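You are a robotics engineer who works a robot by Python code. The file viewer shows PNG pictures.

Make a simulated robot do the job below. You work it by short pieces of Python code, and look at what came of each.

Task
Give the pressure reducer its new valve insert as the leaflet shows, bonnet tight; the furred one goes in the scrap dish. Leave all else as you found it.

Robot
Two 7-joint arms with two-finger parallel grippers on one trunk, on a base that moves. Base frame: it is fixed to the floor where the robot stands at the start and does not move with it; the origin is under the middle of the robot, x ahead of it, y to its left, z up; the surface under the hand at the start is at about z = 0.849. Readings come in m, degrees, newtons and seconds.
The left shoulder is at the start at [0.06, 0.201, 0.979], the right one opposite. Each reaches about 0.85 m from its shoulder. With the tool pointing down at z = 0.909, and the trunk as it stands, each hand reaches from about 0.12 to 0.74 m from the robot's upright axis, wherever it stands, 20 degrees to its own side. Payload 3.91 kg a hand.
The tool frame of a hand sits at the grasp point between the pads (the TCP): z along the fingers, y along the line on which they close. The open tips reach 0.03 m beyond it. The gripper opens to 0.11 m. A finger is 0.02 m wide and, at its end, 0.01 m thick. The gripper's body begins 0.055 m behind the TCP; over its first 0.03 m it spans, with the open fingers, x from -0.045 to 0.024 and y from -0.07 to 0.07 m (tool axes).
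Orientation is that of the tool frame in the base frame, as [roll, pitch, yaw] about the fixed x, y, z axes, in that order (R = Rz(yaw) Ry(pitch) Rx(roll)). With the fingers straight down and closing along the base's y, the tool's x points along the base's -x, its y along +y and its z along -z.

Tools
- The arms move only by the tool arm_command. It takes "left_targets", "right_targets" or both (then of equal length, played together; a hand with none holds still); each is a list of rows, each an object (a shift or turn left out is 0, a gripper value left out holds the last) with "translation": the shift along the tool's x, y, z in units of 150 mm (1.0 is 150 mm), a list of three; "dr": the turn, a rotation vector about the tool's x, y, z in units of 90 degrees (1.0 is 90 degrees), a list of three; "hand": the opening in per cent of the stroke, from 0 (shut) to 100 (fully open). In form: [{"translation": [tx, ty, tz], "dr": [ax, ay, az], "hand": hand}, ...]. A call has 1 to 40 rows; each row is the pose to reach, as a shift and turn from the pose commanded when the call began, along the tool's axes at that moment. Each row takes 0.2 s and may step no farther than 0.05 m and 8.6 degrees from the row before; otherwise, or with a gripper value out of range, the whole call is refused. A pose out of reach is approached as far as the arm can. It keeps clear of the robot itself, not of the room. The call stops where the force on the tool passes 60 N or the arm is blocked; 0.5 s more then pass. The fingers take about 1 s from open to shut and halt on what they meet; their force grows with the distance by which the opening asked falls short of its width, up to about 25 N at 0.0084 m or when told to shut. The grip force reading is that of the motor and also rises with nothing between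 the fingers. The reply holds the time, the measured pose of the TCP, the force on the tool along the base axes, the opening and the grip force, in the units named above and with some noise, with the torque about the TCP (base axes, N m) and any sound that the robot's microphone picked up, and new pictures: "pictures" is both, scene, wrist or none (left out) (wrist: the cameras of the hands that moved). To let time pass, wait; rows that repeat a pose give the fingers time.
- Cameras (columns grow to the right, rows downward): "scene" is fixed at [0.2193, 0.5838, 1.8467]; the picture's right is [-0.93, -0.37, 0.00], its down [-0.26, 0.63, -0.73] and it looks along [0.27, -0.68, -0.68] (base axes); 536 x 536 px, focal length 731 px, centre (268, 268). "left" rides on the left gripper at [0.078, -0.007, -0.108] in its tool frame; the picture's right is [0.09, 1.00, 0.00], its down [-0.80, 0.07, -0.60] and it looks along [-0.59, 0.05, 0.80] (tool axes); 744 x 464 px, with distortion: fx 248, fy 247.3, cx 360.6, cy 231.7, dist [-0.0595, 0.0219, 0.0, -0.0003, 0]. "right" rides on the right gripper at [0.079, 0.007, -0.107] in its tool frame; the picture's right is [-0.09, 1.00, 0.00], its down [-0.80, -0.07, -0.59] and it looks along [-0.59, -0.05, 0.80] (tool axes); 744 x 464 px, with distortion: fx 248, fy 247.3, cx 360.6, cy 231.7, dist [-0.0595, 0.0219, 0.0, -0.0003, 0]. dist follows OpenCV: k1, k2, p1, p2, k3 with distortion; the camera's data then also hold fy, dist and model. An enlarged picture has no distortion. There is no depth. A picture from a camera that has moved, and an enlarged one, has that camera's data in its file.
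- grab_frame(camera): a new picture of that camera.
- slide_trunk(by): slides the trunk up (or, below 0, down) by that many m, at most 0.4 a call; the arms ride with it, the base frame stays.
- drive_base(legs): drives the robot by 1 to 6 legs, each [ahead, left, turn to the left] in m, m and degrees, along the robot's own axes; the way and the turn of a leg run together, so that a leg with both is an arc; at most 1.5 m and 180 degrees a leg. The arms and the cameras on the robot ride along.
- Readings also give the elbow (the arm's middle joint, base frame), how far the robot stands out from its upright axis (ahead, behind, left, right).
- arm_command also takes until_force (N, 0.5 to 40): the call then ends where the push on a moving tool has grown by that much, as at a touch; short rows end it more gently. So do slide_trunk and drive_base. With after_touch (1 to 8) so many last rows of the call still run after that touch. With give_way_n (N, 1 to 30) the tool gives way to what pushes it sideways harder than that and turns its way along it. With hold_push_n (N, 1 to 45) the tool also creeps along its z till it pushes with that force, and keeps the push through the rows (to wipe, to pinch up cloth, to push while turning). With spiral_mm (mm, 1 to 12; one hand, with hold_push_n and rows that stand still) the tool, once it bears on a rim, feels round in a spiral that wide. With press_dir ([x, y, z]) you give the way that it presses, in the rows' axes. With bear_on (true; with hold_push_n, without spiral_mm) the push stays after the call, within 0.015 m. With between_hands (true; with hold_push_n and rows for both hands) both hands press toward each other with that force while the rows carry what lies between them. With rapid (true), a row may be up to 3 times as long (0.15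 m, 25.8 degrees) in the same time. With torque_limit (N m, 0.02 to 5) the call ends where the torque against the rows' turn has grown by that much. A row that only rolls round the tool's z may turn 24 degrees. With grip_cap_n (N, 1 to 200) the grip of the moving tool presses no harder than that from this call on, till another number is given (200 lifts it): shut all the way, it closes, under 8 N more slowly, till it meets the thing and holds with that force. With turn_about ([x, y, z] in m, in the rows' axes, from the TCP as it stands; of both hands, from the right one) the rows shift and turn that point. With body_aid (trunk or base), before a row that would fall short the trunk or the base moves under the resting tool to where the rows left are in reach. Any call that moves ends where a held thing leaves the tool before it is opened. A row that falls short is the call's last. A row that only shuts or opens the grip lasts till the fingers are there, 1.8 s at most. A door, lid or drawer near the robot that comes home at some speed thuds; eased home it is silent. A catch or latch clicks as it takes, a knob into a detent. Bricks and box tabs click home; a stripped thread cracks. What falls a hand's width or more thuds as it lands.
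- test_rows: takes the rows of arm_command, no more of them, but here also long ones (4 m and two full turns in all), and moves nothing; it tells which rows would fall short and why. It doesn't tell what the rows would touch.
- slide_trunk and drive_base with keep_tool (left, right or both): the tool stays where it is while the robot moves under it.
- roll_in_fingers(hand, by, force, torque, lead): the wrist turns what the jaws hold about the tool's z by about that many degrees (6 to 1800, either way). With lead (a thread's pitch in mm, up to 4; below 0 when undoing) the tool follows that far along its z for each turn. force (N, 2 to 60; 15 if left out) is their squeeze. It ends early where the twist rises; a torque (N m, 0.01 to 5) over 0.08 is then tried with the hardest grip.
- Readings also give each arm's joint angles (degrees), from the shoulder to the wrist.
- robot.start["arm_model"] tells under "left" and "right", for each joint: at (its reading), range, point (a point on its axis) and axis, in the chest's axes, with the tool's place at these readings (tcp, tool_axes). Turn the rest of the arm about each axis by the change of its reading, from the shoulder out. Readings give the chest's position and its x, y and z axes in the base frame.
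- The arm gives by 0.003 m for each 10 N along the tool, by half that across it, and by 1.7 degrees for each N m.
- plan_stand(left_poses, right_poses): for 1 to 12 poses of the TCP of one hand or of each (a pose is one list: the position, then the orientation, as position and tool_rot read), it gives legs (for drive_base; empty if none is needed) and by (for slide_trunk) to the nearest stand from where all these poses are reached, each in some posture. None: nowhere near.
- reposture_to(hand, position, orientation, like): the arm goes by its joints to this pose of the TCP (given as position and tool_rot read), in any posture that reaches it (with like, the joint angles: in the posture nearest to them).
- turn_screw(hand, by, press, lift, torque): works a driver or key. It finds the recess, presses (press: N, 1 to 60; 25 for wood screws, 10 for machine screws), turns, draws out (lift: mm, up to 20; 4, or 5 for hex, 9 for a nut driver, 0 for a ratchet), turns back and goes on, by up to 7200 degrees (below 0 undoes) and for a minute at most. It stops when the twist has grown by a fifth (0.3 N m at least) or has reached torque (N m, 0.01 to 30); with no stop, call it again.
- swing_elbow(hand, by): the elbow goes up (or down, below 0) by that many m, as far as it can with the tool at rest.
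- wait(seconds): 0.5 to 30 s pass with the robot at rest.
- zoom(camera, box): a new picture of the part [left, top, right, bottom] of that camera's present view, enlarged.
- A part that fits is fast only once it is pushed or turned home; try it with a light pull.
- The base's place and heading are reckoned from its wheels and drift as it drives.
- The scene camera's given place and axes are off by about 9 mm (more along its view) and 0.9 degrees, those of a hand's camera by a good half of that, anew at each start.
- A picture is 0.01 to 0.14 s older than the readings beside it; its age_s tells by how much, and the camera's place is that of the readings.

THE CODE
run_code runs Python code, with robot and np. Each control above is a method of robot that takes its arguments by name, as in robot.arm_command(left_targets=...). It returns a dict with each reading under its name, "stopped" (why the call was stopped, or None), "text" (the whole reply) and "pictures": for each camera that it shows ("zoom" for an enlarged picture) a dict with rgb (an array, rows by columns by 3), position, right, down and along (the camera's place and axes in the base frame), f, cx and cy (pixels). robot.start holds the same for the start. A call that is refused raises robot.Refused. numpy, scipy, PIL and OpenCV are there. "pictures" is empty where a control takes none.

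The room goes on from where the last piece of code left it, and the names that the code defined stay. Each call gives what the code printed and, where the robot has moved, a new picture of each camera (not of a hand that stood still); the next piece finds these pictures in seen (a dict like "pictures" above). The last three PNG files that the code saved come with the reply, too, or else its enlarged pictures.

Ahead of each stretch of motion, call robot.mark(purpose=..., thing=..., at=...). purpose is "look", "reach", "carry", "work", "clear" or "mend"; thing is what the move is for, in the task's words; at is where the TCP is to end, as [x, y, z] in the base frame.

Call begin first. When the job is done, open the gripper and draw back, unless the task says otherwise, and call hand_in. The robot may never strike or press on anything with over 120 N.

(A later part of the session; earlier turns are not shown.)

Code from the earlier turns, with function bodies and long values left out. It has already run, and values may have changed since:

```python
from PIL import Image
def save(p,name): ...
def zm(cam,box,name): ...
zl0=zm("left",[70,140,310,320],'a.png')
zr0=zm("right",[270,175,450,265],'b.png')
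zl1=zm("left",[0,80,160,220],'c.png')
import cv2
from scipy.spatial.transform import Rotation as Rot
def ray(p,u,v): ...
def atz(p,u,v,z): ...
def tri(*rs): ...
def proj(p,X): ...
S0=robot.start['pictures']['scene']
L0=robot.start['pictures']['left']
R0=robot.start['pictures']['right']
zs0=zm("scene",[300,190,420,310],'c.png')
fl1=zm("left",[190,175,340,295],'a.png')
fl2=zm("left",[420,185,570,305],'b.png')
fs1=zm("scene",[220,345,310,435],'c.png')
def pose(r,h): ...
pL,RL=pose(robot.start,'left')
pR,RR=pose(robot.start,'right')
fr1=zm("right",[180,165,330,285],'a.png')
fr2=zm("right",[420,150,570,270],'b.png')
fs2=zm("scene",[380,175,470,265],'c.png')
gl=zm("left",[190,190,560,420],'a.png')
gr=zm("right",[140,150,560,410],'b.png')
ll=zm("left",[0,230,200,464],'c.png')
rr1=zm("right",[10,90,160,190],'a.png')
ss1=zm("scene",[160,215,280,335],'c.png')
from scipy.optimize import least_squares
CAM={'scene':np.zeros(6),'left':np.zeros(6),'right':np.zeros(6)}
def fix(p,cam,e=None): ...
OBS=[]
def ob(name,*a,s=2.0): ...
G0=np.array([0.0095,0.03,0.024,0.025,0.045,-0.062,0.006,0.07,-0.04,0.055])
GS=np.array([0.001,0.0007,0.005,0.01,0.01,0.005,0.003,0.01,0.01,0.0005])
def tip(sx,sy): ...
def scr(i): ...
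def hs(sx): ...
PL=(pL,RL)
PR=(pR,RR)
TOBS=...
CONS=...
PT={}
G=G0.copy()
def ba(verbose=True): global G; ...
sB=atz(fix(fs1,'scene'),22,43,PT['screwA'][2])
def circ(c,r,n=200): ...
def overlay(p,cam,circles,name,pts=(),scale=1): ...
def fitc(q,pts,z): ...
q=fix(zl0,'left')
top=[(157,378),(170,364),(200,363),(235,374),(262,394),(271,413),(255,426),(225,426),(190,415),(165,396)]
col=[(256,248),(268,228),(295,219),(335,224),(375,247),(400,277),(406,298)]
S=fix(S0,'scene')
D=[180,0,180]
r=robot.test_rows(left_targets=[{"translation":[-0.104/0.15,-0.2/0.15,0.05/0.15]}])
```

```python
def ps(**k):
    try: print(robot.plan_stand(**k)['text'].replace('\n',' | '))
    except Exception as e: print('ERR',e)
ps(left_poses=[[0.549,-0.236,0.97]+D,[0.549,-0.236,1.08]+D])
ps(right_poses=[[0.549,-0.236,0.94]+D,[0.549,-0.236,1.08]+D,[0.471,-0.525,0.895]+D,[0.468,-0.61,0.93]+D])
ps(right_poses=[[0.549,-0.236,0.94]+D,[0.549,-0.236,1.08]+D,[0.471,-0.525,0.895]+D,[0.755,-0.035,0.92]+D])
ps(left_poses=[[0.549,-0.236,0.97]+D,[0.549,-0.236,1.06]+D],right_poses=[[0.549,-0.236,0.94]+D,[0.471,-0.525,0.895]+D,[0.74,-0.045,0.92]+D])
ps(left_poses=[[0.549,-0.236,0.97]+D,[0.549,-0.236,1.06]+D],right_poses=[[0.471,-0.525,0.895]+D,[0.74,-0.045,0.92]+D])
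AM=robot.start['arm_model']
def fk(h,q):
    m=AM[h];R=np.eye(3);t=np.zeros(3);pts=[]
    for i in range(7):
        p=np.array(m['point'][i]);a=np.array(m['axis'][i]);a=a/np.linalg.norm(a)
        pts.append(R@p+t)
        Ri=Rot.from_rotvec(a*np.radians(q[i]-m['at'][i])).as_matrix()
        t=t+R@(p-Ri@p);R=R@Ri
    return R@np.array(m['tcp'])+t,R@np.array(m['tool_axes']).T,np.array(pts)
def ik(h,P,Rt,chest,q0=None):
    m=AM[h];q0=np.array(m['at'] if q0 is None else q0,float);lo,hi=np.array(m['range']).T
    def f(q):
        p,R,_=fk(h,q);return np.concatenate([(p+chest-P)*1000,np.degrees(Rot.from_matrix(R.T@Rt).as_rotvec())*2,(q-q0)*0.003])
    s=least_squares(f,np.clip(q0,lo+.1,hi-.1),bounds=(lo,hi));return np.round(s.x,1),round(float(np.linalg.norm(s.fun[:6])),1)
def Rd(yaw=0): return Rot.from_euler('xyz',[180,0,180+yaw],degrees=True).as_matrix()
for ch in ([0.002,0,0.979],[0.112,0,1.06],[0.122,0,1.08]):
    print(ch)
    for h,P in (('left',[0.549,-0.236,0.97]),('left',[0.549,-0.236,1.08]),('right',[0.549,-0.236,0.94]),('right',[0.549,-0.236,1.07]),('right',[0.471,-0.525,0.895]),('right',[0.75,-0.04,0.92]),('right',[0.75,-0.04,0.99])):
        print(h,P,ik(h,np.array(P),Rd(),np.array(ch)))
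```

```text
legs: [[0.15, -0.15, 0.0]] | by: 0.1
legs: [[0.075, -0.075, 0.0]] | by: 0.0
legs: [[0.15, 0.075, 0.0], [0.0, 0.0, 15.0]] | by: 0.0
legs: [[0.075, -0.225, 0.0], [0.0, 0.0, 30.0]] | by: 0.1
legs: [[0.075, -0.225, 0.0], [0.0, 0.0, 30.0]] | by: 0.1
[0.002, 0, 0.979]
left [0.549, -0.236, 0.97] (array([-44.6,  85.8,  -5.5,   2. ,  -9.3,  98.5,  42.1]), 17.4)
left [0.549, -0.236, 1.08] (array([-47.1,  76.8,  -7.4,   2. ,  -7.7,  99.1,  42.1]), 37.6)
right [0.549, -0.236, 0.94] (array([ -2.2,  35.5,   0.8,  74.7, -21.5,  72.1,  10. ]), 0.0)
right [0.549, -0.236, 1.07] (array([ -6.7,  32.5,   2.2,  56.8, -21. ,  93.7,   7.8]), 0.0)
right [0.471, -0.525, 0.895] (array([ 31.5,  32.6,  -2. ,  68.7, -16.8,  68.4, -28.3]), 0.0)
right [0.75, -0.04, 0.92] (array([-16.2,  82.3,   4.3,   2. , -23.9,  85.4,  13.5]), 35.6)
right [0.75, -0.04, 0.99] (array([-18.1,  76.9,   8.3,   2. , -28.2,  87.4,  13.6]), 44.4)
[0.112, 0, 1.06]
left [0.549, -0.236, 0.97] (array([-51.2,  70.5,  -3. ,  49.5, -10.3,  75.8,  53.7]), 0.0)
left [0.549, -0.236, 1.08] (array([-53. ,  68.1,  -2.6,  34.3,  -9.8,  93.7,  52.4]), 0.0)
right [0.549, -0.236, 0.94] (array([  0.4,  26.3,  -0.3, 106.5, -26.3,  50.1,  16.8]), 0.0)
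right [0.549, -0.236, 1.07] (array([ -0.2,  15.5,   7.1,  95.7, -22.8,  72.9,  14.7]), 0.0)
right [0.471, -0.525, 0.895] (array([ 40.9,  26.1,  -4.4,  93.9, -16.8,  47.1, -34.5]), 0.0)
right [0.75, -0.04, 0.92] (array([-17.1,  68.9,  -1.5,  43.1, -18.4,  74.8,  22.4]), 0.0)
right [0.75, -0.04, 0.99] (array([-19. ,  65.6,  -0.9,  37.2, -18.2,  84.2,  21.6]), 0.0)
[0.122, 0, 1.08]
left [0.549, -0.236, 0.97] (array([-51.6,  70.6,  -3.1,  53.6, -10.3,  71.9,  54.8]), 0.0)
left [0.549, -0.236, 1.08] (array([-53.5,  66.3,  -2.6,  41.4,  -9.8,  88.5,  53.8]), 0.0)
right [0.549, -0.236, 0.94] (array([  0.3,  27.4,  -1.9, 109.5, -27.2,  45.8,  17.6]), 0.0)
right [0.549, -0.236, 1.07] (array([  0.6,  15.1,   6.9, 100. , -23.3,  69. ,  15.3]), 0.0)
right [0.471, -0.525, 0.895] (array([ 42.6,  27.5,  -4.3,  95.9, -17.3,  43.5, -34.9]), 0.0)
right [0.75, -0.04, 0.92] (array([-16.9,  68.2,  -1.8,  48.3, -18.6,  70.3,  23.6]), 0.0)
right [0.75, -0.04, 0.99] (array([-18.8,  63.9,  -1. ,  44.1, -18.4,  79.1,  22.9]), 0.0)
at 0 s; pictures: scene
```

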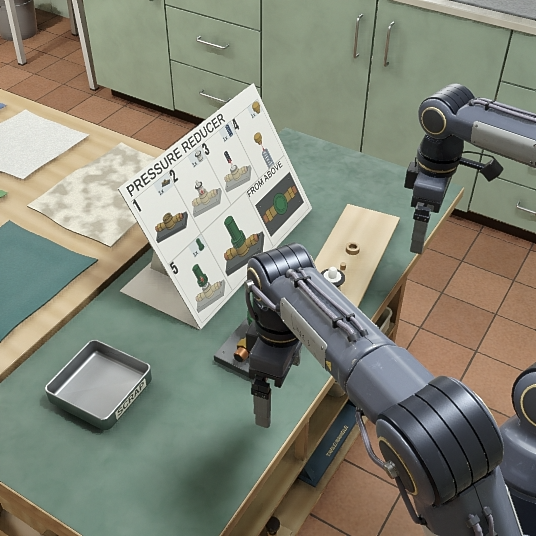

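```python
for i in range(3):
    g=robot.grab_frame(camera='left');p=g['pictures']['left'];print(p['position'],p['along'],p['right'])
print(g.keys())
LAST=dict(robot.start)
def upd(r,show=True,hands=('left','right')):
    LAST.update({k:v for k,v in r.items() if k!='pictures'})
    if show: print(r['text'])
    return r
robot.mark(purpose="reach",thing="bonnet",at=[0.549,-0.236,0.965])
upd(robot.slide_trunk(by=0.08),False)
r=upd(robot.drive_base(legs=[[0.11,-0.015,0]]))
```

```text
[ 0.367  -0.0437  1.1295] [ 0.5905  0.0535 -0.8052] [-0.0875  0.9961  0.0021]
[ 0.367  -0.0437  1.1295] [ 0.5905  0.0535 -0.8052] [-0.0875  0.9961  0.0021]
[ 0.367  -0.0437  1.1295] [ 0.5905  0.0535 -0.8052] [-0.0875  0.9961  0.0021]
dict_keys(['stopped', 'text', 'taken', 'pictures'])
t: 3.1
left_position: [0.5558, -0.0518, 1.101]
left_tool_rot: [179.8, -0.2, -180.0]
left_ft_force: [0.7, 0.4, 0.3]
left_wrist_torque: [0.01, 0.03, 0.02]
left_opening: 0.1099
left_grip_force: 0.0
left_joint angles: [-41.9, 36.9, -5.1, 75.5, -12.9, 80.4, 41.1]
left_elbow: [0.3226, 0.1517, 1.3558]
right_position: [0.4373, -0.4421, 1.1438]
right_tool_rot: [179.7, -0.2, -179.9]
right_ft_force: [-0.3, -1.0, -0.8]
right_wrist_torque: [0.0, 0.02, 0.01]
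right_opening: 0.1099
right_grip_force: 0.0
right_joint angles: [20.8, -4.2, -1.6, 91.7, -18.6, 85.0, -22.0]
right_elbow: [0.1473, -0.3234, 1.3804]
trunk travel left (down, up): [-0.503, 0.087]
robot x, y, heading: [0.1066, -0.0192, -0.3]
stands out: [0.498, 0.287, 0.298, 0.496]
chest position: [0.1127, -0.0154, 1.0582]
chest axes: [[1.0, 0.0002, -0.0019], [-0.0002, 1.0, 0.0011], [0.0019, -0.0011, 1.0]]
at 3 s; pictures: scene, right, left
```

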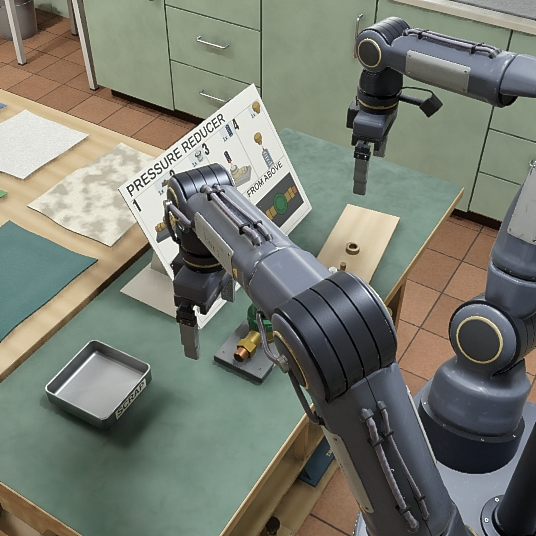

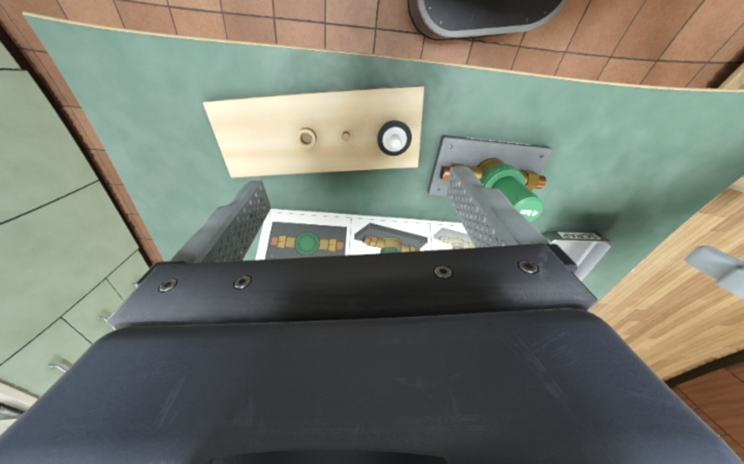

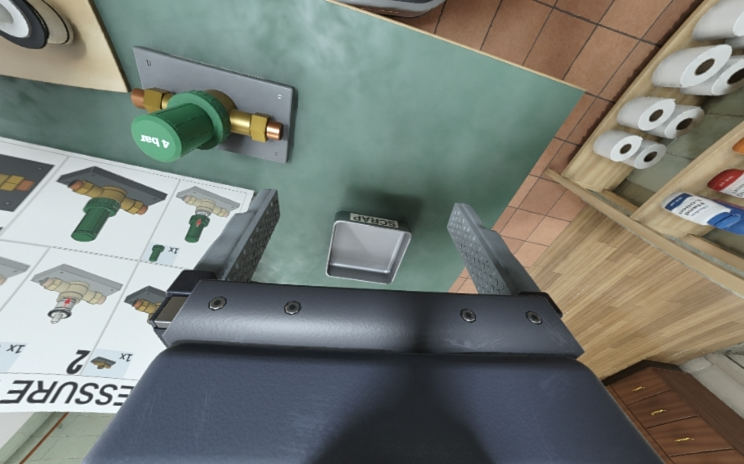

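```python
R1=dict(LAST)
l1a=zm("left",[115,35,315,175],'a.png');r1a=zm("right",[415,125,565,230],'b.png');r1b=zm("right",[285,80,435,180],'c.png')
for p in (l1a,r1a,r1b,seen['left'],seen['right']): print(p['position'],p['along'],p['right'])
```

```text
[ 0.4792 -0.0583  1.2086] [ 0.5906  0.054  -0.8052] [-0.0886  0.9961  0.0018]
[ 0.3588 -0.4359  1.2526] [ 0.5888 -0.0508 -0.8067] [0.0883 0.9961 0.0017]
[ 0.3588 -0.4359  1.2526] [ 0.5888 -0.0508 -0.8067] [0.0883 0.9961 0.0017]
[ 0.4792 -0.0583  1.2086] [ 0.5906  0.054  -0.8052] [-0.0886  0.9961  0.0018]
[ 0.3588 -0.4359  1.2526] [ 0.5888 -0.0508 -0.8067] [0.0883 0.9961 0.0017]
at 3 s; pictures: a.png, b.png, c.png
```

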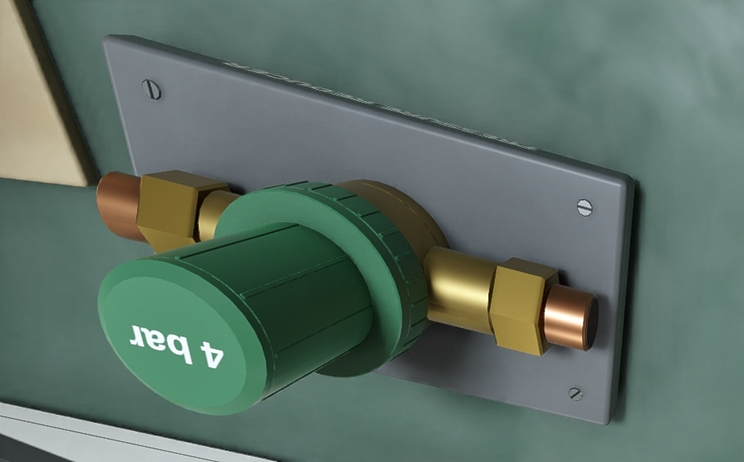

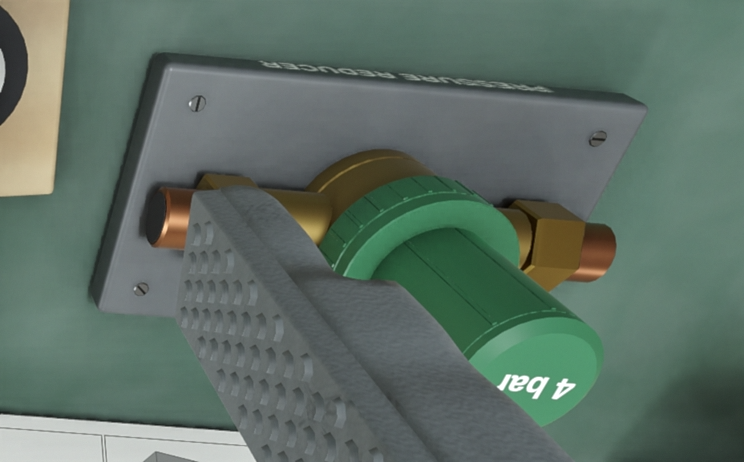

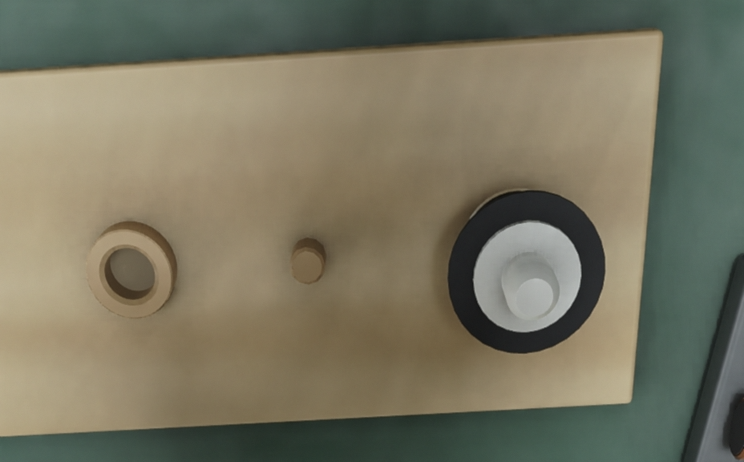

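```python
s1a=zm("scene",[205,298,295,388],'a.png');s1b=zm("scene",[155,275,245,365],'b.png');s1c=zm("scene",[320,120,410,210],'c.png')
```

```text
at 3 s; pictures: a.png, b.png, c.png
```

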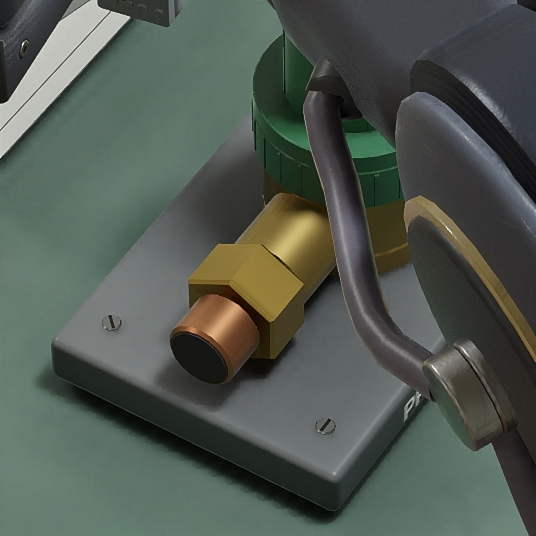

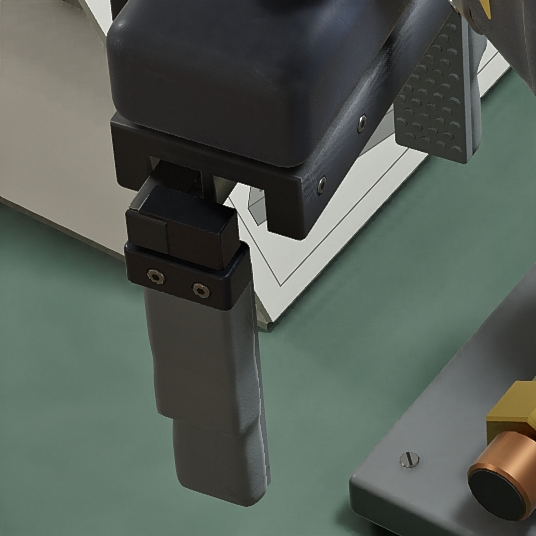

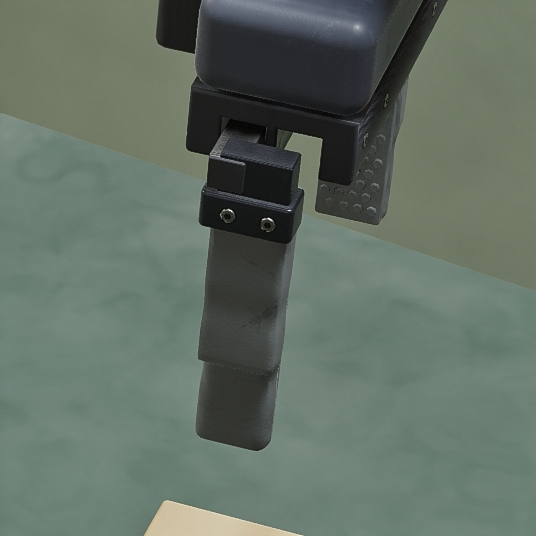

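```python
PL1=pose(R1,'left');PR1=pose(R1,'right')
ob('screwA',('left',l1a,151,89),('right',r1a,197,103))
ob('screwB',('left',l1a,575,394),('scene',s1a,111,323),('scene',s1b,409,460))
ob('screwC',('left',l1a,585,207),('right',r1a,598,138),('scene',s1a,325,426))
ob('ring',('right',r1b,129,274));ob('peg',('right',r1b,307,266));ob('instop',('right',r1b,534,298));ob('insdisc',('right',r1b,526,271.5))
ob('bc1',('right',r1b,662,33),s=4);ob('bc2',('right',r1b,632,403),('left',l1a,88,186),s=4)
TOBS+=[('scene',s1b,467,163,PL1,tip(1,-1),3),('scene',s1b,395,143,PL1,tip(-1,-1),3),('scene',s1b,322,186,PL1,scr(3),2),('scene',s1b,362,125,PL1,scr(2),2),
('scene',s1b,155,276,PL1,hs(-1),2),('scene',s1b,201,290,PL1,hs(1),2),('scene',s1c,227,216,PR1,hs(-1),2),('scene',s1c,268,225,PR1,hs(1),2),
('scene',s1c,379,224,PR1,tip(1,-1),3),('scene',s1c,315,211,PR1,tip(-1,-1),3),('scene',s1c,365,141,PR1,scr(3),3),('scene',s1c,386,101,PR1,scr(2),3)]
CONS+=[lambda P:(P['screwA'][2]-P['screwB'][2])/0.0003,lambda P:(P['screwA'][2]-P['screwC'][2])/0.0003]
key=lambda v:tuple(np.round(v,4))
EP0={key(L0['position']),key(R0['position']),key(pL),key(pR)}
SH={};ODO=np.zeros(3);SHS={'cam':np.array([.0004]*3+[.0012]*3),'tcp':np.array([.0005]*3+[.0025]*3)}
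def shift(t,R,e,odo):
    k=key(t);t=np.array(t)+e[:3];Q=Rot.from_rotvec(e[3:]).as_matrix()
    if k in EP0:
        Z=Rot.from_rotvec([0,0,odo[2]]).as_matrix();t=Z@t+[odo[0],odo[1],0];Q=Z@Q
    return t,Q@R
def ba(verbose=True):
    global G,ODO
    names=sorted({o[4] for o in OBS})
    for n in names:
        if n not in PT: PT[n]=tri(*[ray(fix(o[1],o[0]),o[2],o[3]) for o in OBS if o[4]==n])[0]
    shots=sorted({('cam',key(o[1]['position'])) for o in OBS if o[0]!='scene'}|{('tcp',key(o[4][0])) for o in TOBS})
    for s in shots: SH.setdefault(s,np.zeros(6))
    cams=['scene','left','right']
    sig={'scene':np.array([.007,.007,.012,.012,.012,.012]),'left':np.array([.005]*3+[.007]*3),'right':np.array([.005]*3+[.007]*3)}
    x0=np.concatenate([CAM[c] for c in cams]+[G,ODO]+[PT[n] for n in names]+[SH[s] for s in shots]);o2=31+3*len(names)
    def unpack(x): return {c:x[6*i:6*i+6] for i,c in enumerate(cams)},x[18:28],x[28:31],{n:x[31+3*i:34+3*i] for i,n in enumerate(names)},{s:x[o2+6*i:o2+6*i+6] for i,s in enumerate(shots)}
    def res(x):
        E,g,odo,P,H=unpack(x);r=[];cache={}
        def cam(c,p):
            k=key(p['position'])
            if k not in cache:
                q=dict(p)
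                if c!='scene':
                    t,A=shift(p['position'],np.stack([p['right'],p['down'],p['along']],1),H.get(('cam',k),np.zeros(6)),odo)
                    q['position']=t;q['right'],q['down'],q['along']=A.T
                q=fix(q,c,E[c]);cache[k]={a:q[a] for a in ('position','right','down','along')}
            return {**p,**cache[k]}
        for c,p,u,v,n,s in OBS: r+=list((proj(cam(c,p),P[n])[0]-[u,v])/s)
        for c,p,u,v,(t,R),fn,s in TOBS:
            k=('tcp',key(t))
            if k not in cache: cache[k]=shift(t,R,H[k],odo)
            t,R=cache[k]
            r+=list((proj(cam(c,p),t+R@fn(g))[0]-[u,v])/s)
        for c in cams: r+=list(E[c]/sig[c])
        for s in shots: r+=list(H[s]/SHS[s[0]])
        r+=list((g-G0)/GS); r+=[f(P) for f in CONS]; r+=list(odo/[.002,.002,.004])
        return np.array(r)
    so=least_squares(res,x0,x_scale=0.001,loss='soft_l1',f_scale=2.0,max_nfev=12)
    E,G,ODO,P,H=unpack(so.x);CAM.update(E);PT.update(P);SH.update(H)
    sd=np.sqrt(np.diag(np.linalg.inv(so.jac.T@so.jac)));Es,gs,_,Ps,_=unpack(sd)
    if verbose:
        for c in cams: print(c,E[c][:3]*1e3,np.degrees(E[c][3:]),'sd',np.round(Es[c][:3]*1e3,1),np.round(np.degrees(Es[c][3:]),2))
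        print('g',G,'odo',ODO)
        for n in names: print(n,P[n],np.round(Ps[n]*1e3,1))
        for s in shots: print(s[0],np.array(s[1]),np.round(H[s][:3]*1e3,1),np.round(np.degrees(H[s][3:]),2))
        r=res(so.x)
        print('big res:',[(o[0],o[4] if i<len(OBS) else i-len(OBS),np.round(r[2*i:2*i+2]*o[-1],1).tolist()) for i,o in enumerate(OBS+TOBS) if np.abs(r[2*i:2*i+2]).max()>1.0])
import time;t0=time.time();ba();print(time.time()-t0)
print((PT['screwA']+PT['screwB'])/2)
top1=[(104,305),(115,285),(145,277),(185,289),(225,320),(245,360),(240,392),(205,406),(160,390),(120,352)]
def fit3(views,x0):
    def f(x):
        return np.concatenate([np.linalg.norm(np.array([atz(q,u,v,x[2]) for u,v in pts])[:,:2]-x[:2],axis=1)-x[3] for q,pts in views])
    s=least_squares(f,x0,x_scale=0.001);return s.x,np.abs(s.fun).max()
print(fit3([(fix(zl0,'left'),top),(fix(l1a,'left'),top1),(fix(r1a,'right'),[(495,355),(520,338),(555,333),(585,345),(597,372),(585,402),(560,420)])],[.549,-.236,.99,.017]))
```

```text
scene [ 2.6482 -4.3063 -3.974 ] [ 0.0553  0.2366 -0.2348] sd [3.1 3.2 2.7] [0.16 0.16 0.13]
left [-3.7265 -5.0552 -0.9992] [ 0.0515 -0.0034  0.3322] sd [0.6 0.9 1.4] [0.22 0.14 0.14]
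right [2.9814 6.9155 8.0489] [-0.4012  0.0911 -0.3933] sd [0.7 0.9 1.4] [0.2  0.14 0.12]
g [ 0.0096  0.03    0.0231  0.0252  0.0458 -0.0635  0.0056  0.0723 -0.0491
  0.0556] odo [-0.0004 -0.0003  0.0005]
bc1 [ 0.4157 -0.3486  0.8559] [1.2 1.1 1.7]
bc2 [ 0.5348 -0.3517  0.856 ] [1.4 1.2 1.7]
bc3 [ 0.4081 -0.668   0.8559] [1.6 2.  1.8]
insdisc [ 0.4738 -0.3948  0.8931] [1.  0.8 1.8]
instop [ 0.4739 -0.3948  0.9173] [1.  0.8 1.5]
lf1 [ 0.7143 -0.3333  0.9748] [2.1 2.6 2.7]
lf2 [ 0.6347 -0.4898  0.8869] [2.4 4.6 3.9]
lf3 [ 0.6461 -0.4667  0.8978] [2.4 4.3 3.7]
peg [ 0.4725 -0.465   0.8702] [1.2 1.  1.8]
ring [ 0.4706 -0.525   0.8686] [1.2 1.1 1.9]
screwA [ 0.4998 -0.3044  0.8687] [1.  0.9 1.5]
screwB [ 0.5976 -0.1679  0.8687] [1.1 1.  1.5]
screwC [ 0.5244 -0.1557  0.8687] [1.  0.9 1.5]
tc [ 0.3024 -0.8425  0.8482] [1.7 7.1 4.9]
cam [ 0.2471 -0.4195  1.1725] [ 0.  -0.1 -0. ] [-0.02 -0.   -0.  ]
cam [ 0.3588 -0.4359  1.2526] [0.  0.1 0. ] [ 0.02 -0.01  0.01]
cam [ 0.367  -0.0437  1.1295] [ 0.2  0.  -0. ] [ 0.02 -0.03  0.01]
cam [ 0.4792 -0.0583  1.2086] [-0.2 -0.1  0. ] [-0.01  0.03 -0.02]
tcp [ 0.3258 -0.4264  1.0648] [ 0.   0.1 -0.2] [ 0.04  0.01 -0.04]
tcp [ 0.4373 -0.4421  1.1438] [ 0.1 -0.   0.1] [-0.02  0.02 -0.02]
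tcp [ 0.445  -0.0364  1.0212] [-0.3 -0.   0. ] [-0.1   0.03 -0.03]
tcp [ 0.5558 -0.0518  1.101 ] [0.2 0.  0.1] [ 0.    0.   -0.01]
big res: []
2.2325658798217773
[ 0.5487 -0.2361  0.8687]
(array([ 0.5491, -0.2361,  0.9893,  0.0173]), np.float64(0.0016157509899198744))
at 3 s; pictures: none, as the robot has not moved
```

```python
from scipy.spatial.transform import Slerp
from scipy.ndimage import gaussian_filter1d
def path_rows(p0,R0_,wps,R1_=None,v=0.18,o0=None,o1=None,blend=0.02,n=None,ofrac=(0,1),rfrac=(0,1)):
    P=np.array([p0]+[np.array(w,float) for w in wps]);d=np.r_[0,np.cumsum(np.linalg.norm(np.diff(P,axis=0),axis=1))];L=max(d[-1],1e-6)
    s=np.linspace(0,L,600);C=np.stack([np.interp(s,d,P[:,i]) for i in range(3)],1)
    for k in range(1,len(P)-1):   # round the corners
        b=min(blend,(d[k]-d[k-1])/2,(d[k+1]-d[k])/2)
        if b<1e-4: continue
        A=np.array([np.interp(d[k]-b,d,P[:,i]) for i in range(3)]);B=np.array([np.interp(d[k]+b,d,P[:,i]) for i in range(3)])
        m=np.abs(s-d[k])<b;t=((s[m]-d[k]+b)/(2*b))[:,None];C[m]=(1-t)**2*A+2*t*(1-t)*P[k]+t*t*B
    rv=np.zeros(3) if R1_ is None else Rot.from_matrix(R0_.T@R1_).as_rotvec()
    if n is None: n=int(min(40,max(2,np.ceil(1.5*L/(v*0.2)),np.ceil(1.55*np.degrees(np.linalg.norm(rv))/8.0/(rfrac[1]-rfrac[0])))))
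    rows=[]
    for i in range(1,n+1):
        t=i/n;u=3*t*t-2*t**3;p=np.array([np.interp(u*L,s,C[:,j]) for j in range(3)])
        ur=np.clip((u-rfrac[0])/(rfrac[1]-rfrac[0]),0,1)
        row={"translation":(R0_.T@(p-p0)/0.15).tolist(),"dr":(rv*ur/(np.pi/2)).tolist()}
        if o1 is not None:
            uo=np.clip((t-ofrac[0])/(ofrac[1]-ofrac[0]),0,1);a=o1 if o0 is None else o0+(o1-o0)*uo
            row["hand"]=float(np.clip(a/0.11*100,0,100))
        rows.append(row)
    return rows
MS={'left':[],'right':[]}
def camT(p):
    A=np.stack([p['right'],p['down'],p['along']],1);U,_,V=np.linalg.svd(A);return np.array(p['position']),U@V
def addmount(h,r,p):
    t,R=pose(r,h);c,A=camT(p);MS[h].append((A.T@(t-c),A.T@R))
def tool_from_cam(h,p):
    c,A=camT(p);return c+A@np.mean([m[0] for m in MS[h]],0),A@Rot.from_matrix([m[1] for m in MS[h]]).mean().as_matrix()
addmount('left',robot.start,L0);addmount('right',robot.start,R0);addmount('left',R1,l1a);addmount('right',R1,r1a)
def now(h): return tool_from_cam(h,robot.grab_frame(camera=h)['pictures'][h])
def brief(r,h):
    print('t',r['t'],h,r[h+'_position'],r[h+'_tool_rot'],'F',r[h+'_ft_force'],'T',r[h+'_wrist_torque'],'open',r[h+'_opening'],'grip',r[h+'_grip_force'],'stopped',r['stopped'])
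def cmd(h,rows,full=False,**k):
    r=robot.arm_command(**{h+'_targets':rows},pictures='wrist',**k);upd(r,full)
    addmount(h,r,r['pictures'][h])
    if not full:
        brief(r,h)
        for ln in r['text'].split('\n'):
            if not ln.startswith(('t:','left_','right_','trunk travel','robot x','stands out','chest')): print('  >',ln)
    t,R=tool_from_cam(h,r['pictures'][h]);print('   by cam',t,np.round(Rot.from_matrix(R).as_euler('xyz',degrees=True),2))
    return r
def go(h,wps,R=None,v=0.18,o0=None,o1=None,blend=0.02,n=None,ofrac=(0,1),rfrac=(0,1),frm=None,**k):
    p0,R0_=now(h) if frm is None else frm
    return cmd(h,path_rows(p0,R0_,wps,R,v,o0,o1,blend,n,ofrac,rfrac),**k)
AX=np.array([0.5488,-0.2361])
robot.mark(purpose="reach",thing="bonnet",at=[*AX,0.964])
r=go('left',[[AX[0],AX[1]+0.01,1.075],[*AX,1.035]],Rd(0),o0=0.11,o1=0.062,blend=0.03)
l2a=zm("left",[250,60,450,260],'a.png');r2a=zm("right",[415,125,585,255],'b.png')
overlay(l2a,'left',[([*AX,0.9893],0.0173),([*AX,0.924],0.029)],'a.png',[PT['screwA'],PT['screwB'],PT['screwC']])
```

```text
t 6.2 left [0.5449, -0.2362, 1.0366] [179.8, -0.1, -179.9] F [0.2, -0.5, 0.7] T [-0.04, 0.01, -0.03] open 0.062 grip 0.1 stopped None
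  > left joints allow a turn about the tool's z of: [240.0, -130.0]
   by cam [ 0.5456 -0.2357  1.0376] [ 179.83   -0.16 -179.93]
at 6 s; pictures: scene, left, b.png, a.png
```

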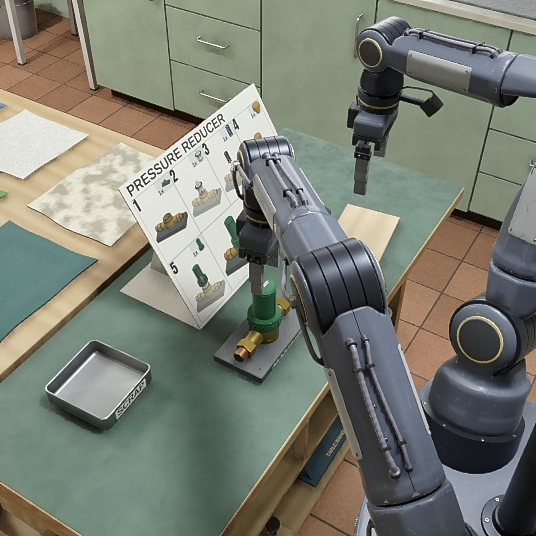

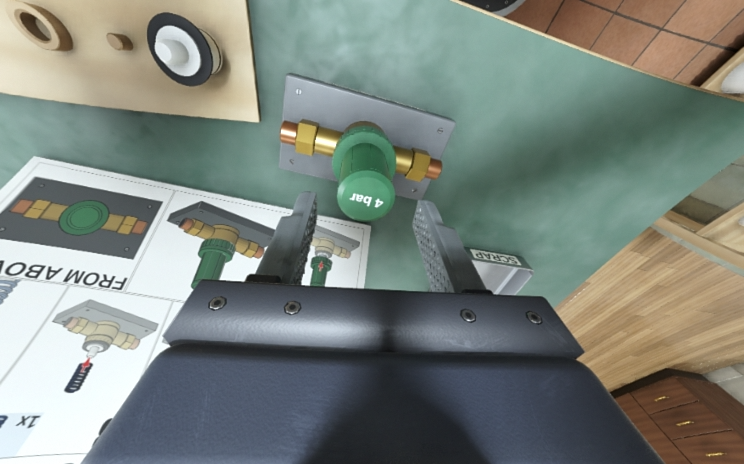

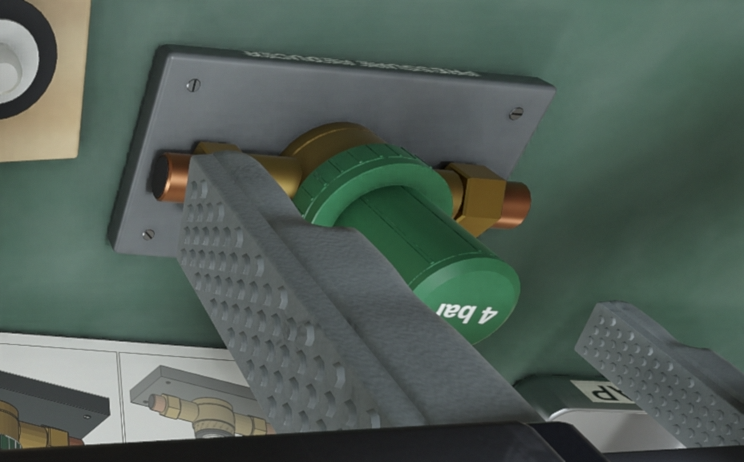

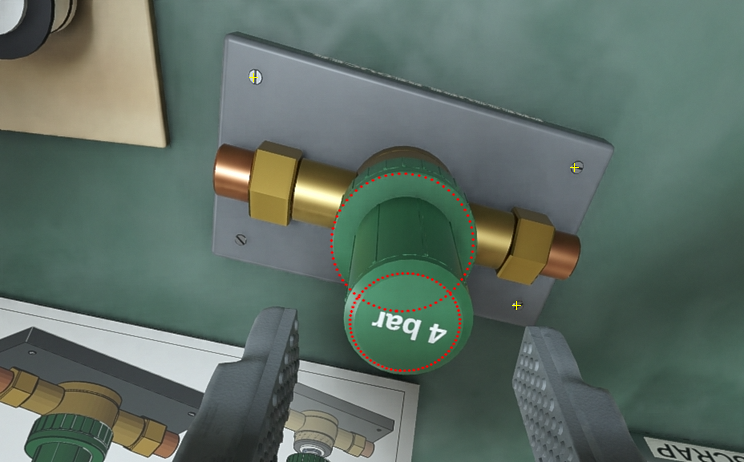

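```python
R2=dict(LAST)
l2b=zm("left",[0,0,270,130],'a.png');s2a=zm("scene",[220,245,310,335],'b.png');l2c=zm("left",[305,140,430,230],'c.png')
print(now('left'),now('right'),LAST['left_joint angles'],LAST['chest position'],LAST['right_position'],LAST['robot x, y, heading'])
```

```text
(array([ 0.5456, -0.2357,  1.0376]), array([[-1.    , -0.0013, -0.0028],
       [-0.0013,  1.    ,  0.003 ],
       [ 0.0028,  0.003 , -1.    ]])) (array([ 0.4365, -0.4405,  1.145 ]), array([[-1.    , -0.0014, -0.0008],
       [-0.0014,  1.    ,  0.0035],
       [ 0.0008,  0.0035, -1.    ]])) [-51.9, 63.9, -2.8, 48.7, -10.2, 83.1, 53.1] [0.1116, -0.017, 1.0566] [0.4373, -0.4418, 1.1441] [0.1064, -0.0191, -0.3]
at 6 s; pictures: a.png, b.png, c.png
```

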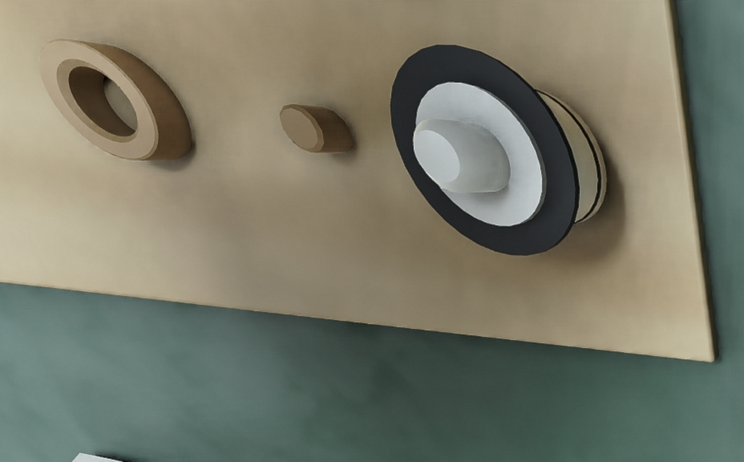

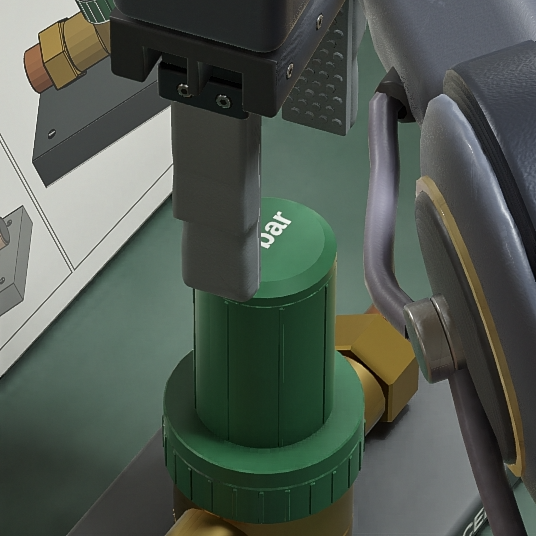

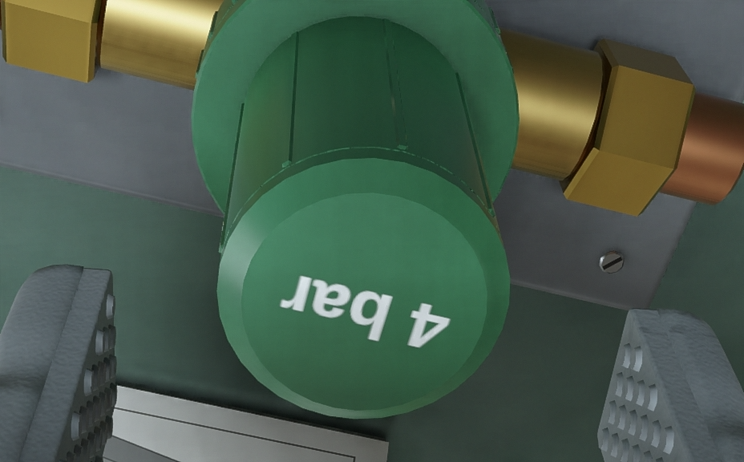

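```python
ob('screwA',('left',l2a,255,76.5));ob('screwB',('left',l2c,611,262));ob('screwC',('left',l2a,577,167));ob('screwD',('left',l2a,241.5,239),('right',r1a,141,289))
ob('ring',('left',l2b,98,101),s=3);ob('peg',('left',l2b,300,129),s=2.5);ob('instop',('left',l2b,437,157));ob('insdisc',('left',l2b,485,150),s=4);ob('bc2',('left',l2b,713,361),s=3)
CONS+=[lambda P:(P['screwA'][2]-P['screwD'][2])/0.0003]
PL2=pose(R2,'left')
def tipo(sx,sy,o): return lambda g:np.array([sx*g[0],sy*(g[9]-0.055+o/2),g[1]])
def hso(sx,o): return lambda g:np.array([sx*g[6],g[7]-0.055+o/2,g[8]])
TOBS+=[('scene',s2a,346,136,PL2,tipo(1,-1,.062),3),('scene',s2a,290,72,PL2,scr(3),2),('scene',s2a,320,22,PL2,scr(2),2),('scene',s2a,184,90,PL2,hso(-1,.062),2),('scene',s2a,223,101,PL2,hso(1,.062),2),
('left',l2c,112,270,PL2,tipo(1,-1,.062),3),('left',l2c,629,309,PL2,tipo(1,1,.062),3),('left',l2c,597,435,PL2,tipo(-1,1,.062),4)]
SHS['cam']=np.array([.0006]*3+[.0015]*3)
ba()
def fixs(p,cam):
    q=dict(p)
    if cam!='scene':
        t,A=shift(p['position'],np.stack([p['right'],p['down'],p['along']],1),SH.get(('cam',key(p['position'])),np.zeros(6)),ODO)
        q['position']=t;q['right'],q['down'],q['along']=A.T
    return fix(q,cam)
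print(np.mean([PT['screw'+c] for c in 'ABCD'],0))
top2=[(242,295),(258,240),(300,205),(365,192),(430,210),(475,255),(487,305),(465,368),(410,404),(350,409),(285,382)]
tops=[(265,200),(295,207),(318,225),(324,248),(308,272),(280,282),(262,281)]
print(fit3([(fixs(zl0,'left'),top),(fixs(l1a,'left'),top1),(fixs(l2c,'left'),top2),(fixs(s2a,'scene'),tops)],[.549,-.236,.99,.017]))
for z in (0.988,0.989,0.99): print(fitc(fixs(l2c,'left'),top2,z))
```

```text
scene [ 1.8552 -4.0939 -3.7232] [ 0.0548  0.2917 -0.2771] sd [2.8 2.9 2.6] [0.14 0.14 0.11]
left [-4.1754 -5.8133 -0.8634] [-0.0027  0.0207  0.3606] sd [0.6 0.8 1.3] [0.2  0.13 0.12]
right [3.0906 6.8938 7.7951] [-0.3539  0.0995 -0.4151] sd [0.8 1.  1.3] [0.18 0.13 0.12]
g [ 0.0096  0.03    0.0231  0.0252  0.0459 -0.0634  0.0056  0.0726 -0.0493
  0.0556] odo [-0.0007 -0.0002  0.0002]
bc1 [ 0.4152 -0.3483  0.8558] [1.1 1.  1.5]
bc2 [ 0.5341 -0.3515  0.8559] [1.1 1.  1.5]
bc3 [ 0.4076 -0.6681  0.8558] [1.5 1.9 1.6]
insdisc [ 0.473  -0.3946  0.894 ] [0.8 0.7 1.6]
instop [ 0.4733 -0.3946  0.9173] [0.8 0.7 1.3]
lf1 [ 0.7137 -0.3332  0.9748] [2.  2.5 2.6]
lf2 [ 0.6342 -0.49    0.8866] [2.3 4.5 3.8]
lf3 [ 0.6456 -0.4668  0.8976] [2.3 4.2 3.6]
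peg [ 0.4717 -0.4648  0.8707] [0.9 0.9 1.5]
ring [ 0.4698 -0.5246  0.8692] [1.  1.  1.6]
screwA [ 0.4992 -0.3041  0.8688] [0.9 0.7 1.3]
screwB [ 0.5969 -0.1678  0.8688] [0.9 0.7 1.3]
screwC [ 0.5238 -0.1556  0.8688] [0.9 0.7 1.3]
screwD [ 0.5722 -0.316   0.8687] [1.1 0.9 1.3]
tc [ 0.3019 -0.8423  0.8485] [1.6 7.  4.9]
cam [ 0.2471 -0.4195  1.1725] [ 0.1 -0.2  0. ] [-0.03 -0.02  0.  ]
cam [ 0.3588 -0.4359  1.2526] [-0.   0.2 -0. ] [0.02 0.   0.01]
cam [ 0.367  -0.0437  1.1295] [0.4 0.3 0.3] [ 0.03 -0.04  0.01]
cam [ 0.4688 -0.2424  1.1461] [-0.  -0.3 -0.4] [-0.01 -0.01  0.  ]
cam [ 0.4792 -0.0583  1.2086] [-0.4 -0.   0. ] [-0.01  0.05 -0.03]
tcp [ 0.3258 -0.4264  1.0648] [-0.   0.1 -0.1] [ 0.04  0.02 -0.03]
tcp [ 0.4373 -0.4421  1.1438] [-0.1 -0.   0. ] [-0.03  0.01 -0.01]
tcp [ 0.445  -0.0364  1.0212] [-0.4 -0.2 -0.2] [-0.07  0.02 -0.04]
tcp [ 0.5449 -0.2362  1.0366] [0.7 0.1 0.3] [ 0.02  0.02 -0.03]
tcp [ 0.5558 -0.0518  1.101 ] [-0.1  0.  -0.1] [ 0.   -0.01  0.  ]
big res: [('left', 'insdisc', [3.2, 6.3])]
[ 0.548  -0.2359  0.8688]
(array([ 0.5478, -0.2355,  0.9897,  0.017 ]), np.float64(0.0007918849322599564))
(array([ 0.5489, -0.2354,  0.0173]), np.float64(0.0005433269321492955))
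(array([ 0.5483, -0.2354,  0.0172]), np.float64(0.0005398207561777973))
(array([ 0.5478, -0.2355,  0.0171]), np.float64(0.0005363145801925498))
at 6 s; pictures: none, as the robot has not moved
```

```python
AX=np.array([0.548,-0.2357])
def now(h):
    t,R=tool_from_cam(h,robot.grab_frame(camera=h)['pictures'][h]);t2,R2_=pose(LAST,h)
    return (t+t2)/2,Rot.from_matrix([R,R2_]).mean().as_matrix()
r=go('left',[[*AX,1.015],[*AX,0.964]],Rd(0),v=0.1)
s3=zm("scene",[220,255,310,345],'b.png');l3=zm("left",[290,130,440,290],'c.png')
overlay(l3,'left',[([*AX,0.924],0.029),([*AX,0.924],0.0205)],'c.png')
```

```text
t 7.7 left [0.5494, -0.2353, 0.9638] [-179.7, 0.0, -179.9] F [0.3, 0.2, -0.6] T [-0.03, 0.03, 0.0] open 0.062 grip 0.1 stopped None
  > left joints allow a turn about the tool's z of: [240.0, -140.0]
   by cam [ 0.5486 -0.2358  0.964 ] [-179.84    0.03 -179.95]
at 8 s; pictures: scene, left, b.png, c.png
```

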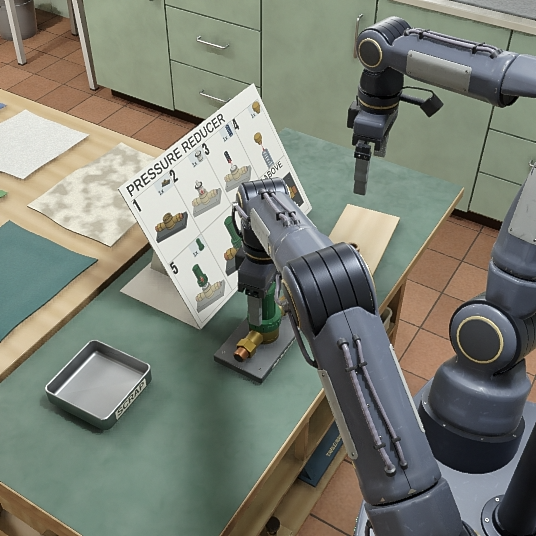

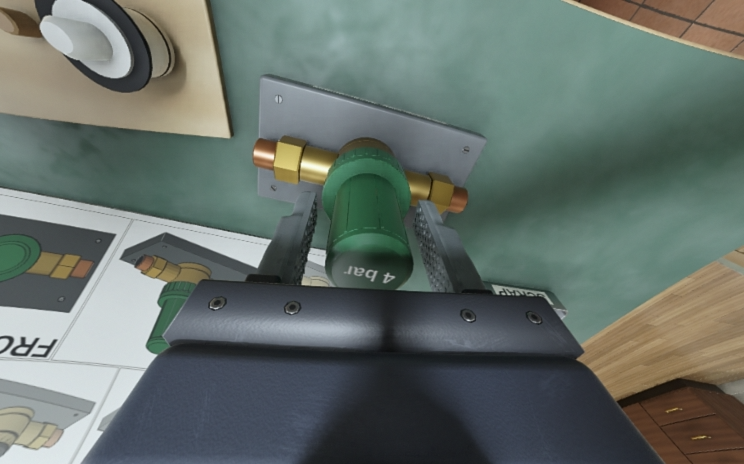

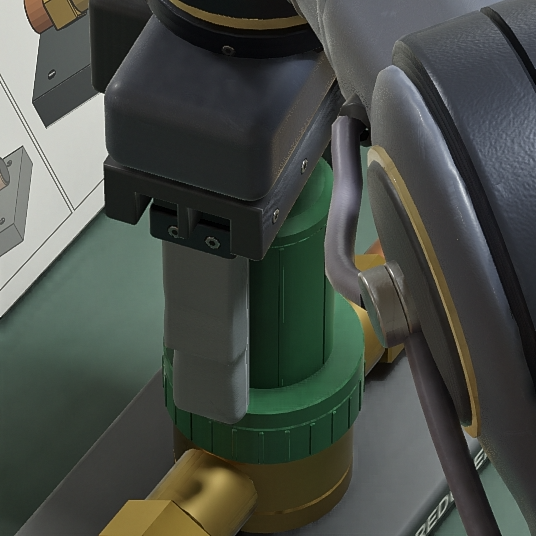

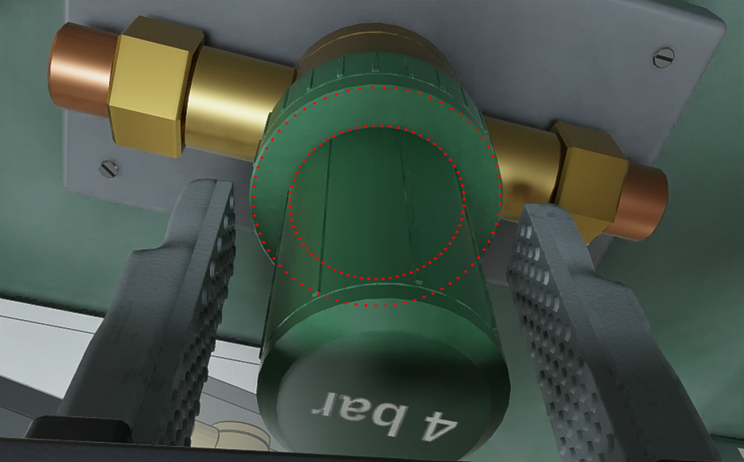

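```python
R3=dict(LAST)
robot.mark(purpose="work",thing="bonnet",at=[*AX,0.968])
r=upd(robot.roll_in_fingers(hand='left',by=-360,force=25,torque=1.5,lead=-2.0))
s4=zm("scene",[220,255,310,345],'b.png');l4=zm("left",[290,130,440,290],'c.png');r4=zm("right",[430,125,580,235],'a.png')
```

```text
t: 25.9
left_position: [0.5471, -0.2367, 0.9679]
left_tool_rot: [-179.9, 0.8, -179.9]
left_ft_force: [-0.1, -0.5, -0.9]
left_mean force: [0.36, 1.16, -2.16]
left_wrist_torque: [-0.01, 0.02, -0.01]
left_opening: 0.0609
left_grip_force: 0.1
left_joint angles: [-51.6, 66.9, -5.0, 56.1, -9.5, 72.0, 53.2]
left_elbow: [0.3643, 0.0036, 1.2652]
right_position: [0.4373, -0.442, 1.1439]
right_tool_rot: [179.8, -0.1, -179.9]
right_ft_force: [0.2, 0.4, -0.1]
right_mean force: [-0.02, 0.11, -0.06]
right_wrist_torque: [0.0, -0.01, 0.01]
right_opening: 0.1099
right_grip_force: 0.2
right_joint angles: [20.8, -4.4, -1.5, 91.8, -18.7, 85.0, -21.9]
right_elbow: [0.1465, -0.3199, 1.3798]
trunk travel left (down, up): [-0.503, 0.087]
robot x, y, heading: [0.1064, -0.0192, -0.3]
stands out: [0.488, 0.287, 0.297, 0.496]
chest position: [0.1117, -0.0171, 1.0567]
chest axes: [[1.0, 0.0, -0.0015], [0.0, 1.0, 0.0016], [0.0015, -0.0016, 1.0]]
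fingers rolled: -360.0
strokes: 4
at 26 s; pictures: scene, left, b.png, c.png, a.png
```

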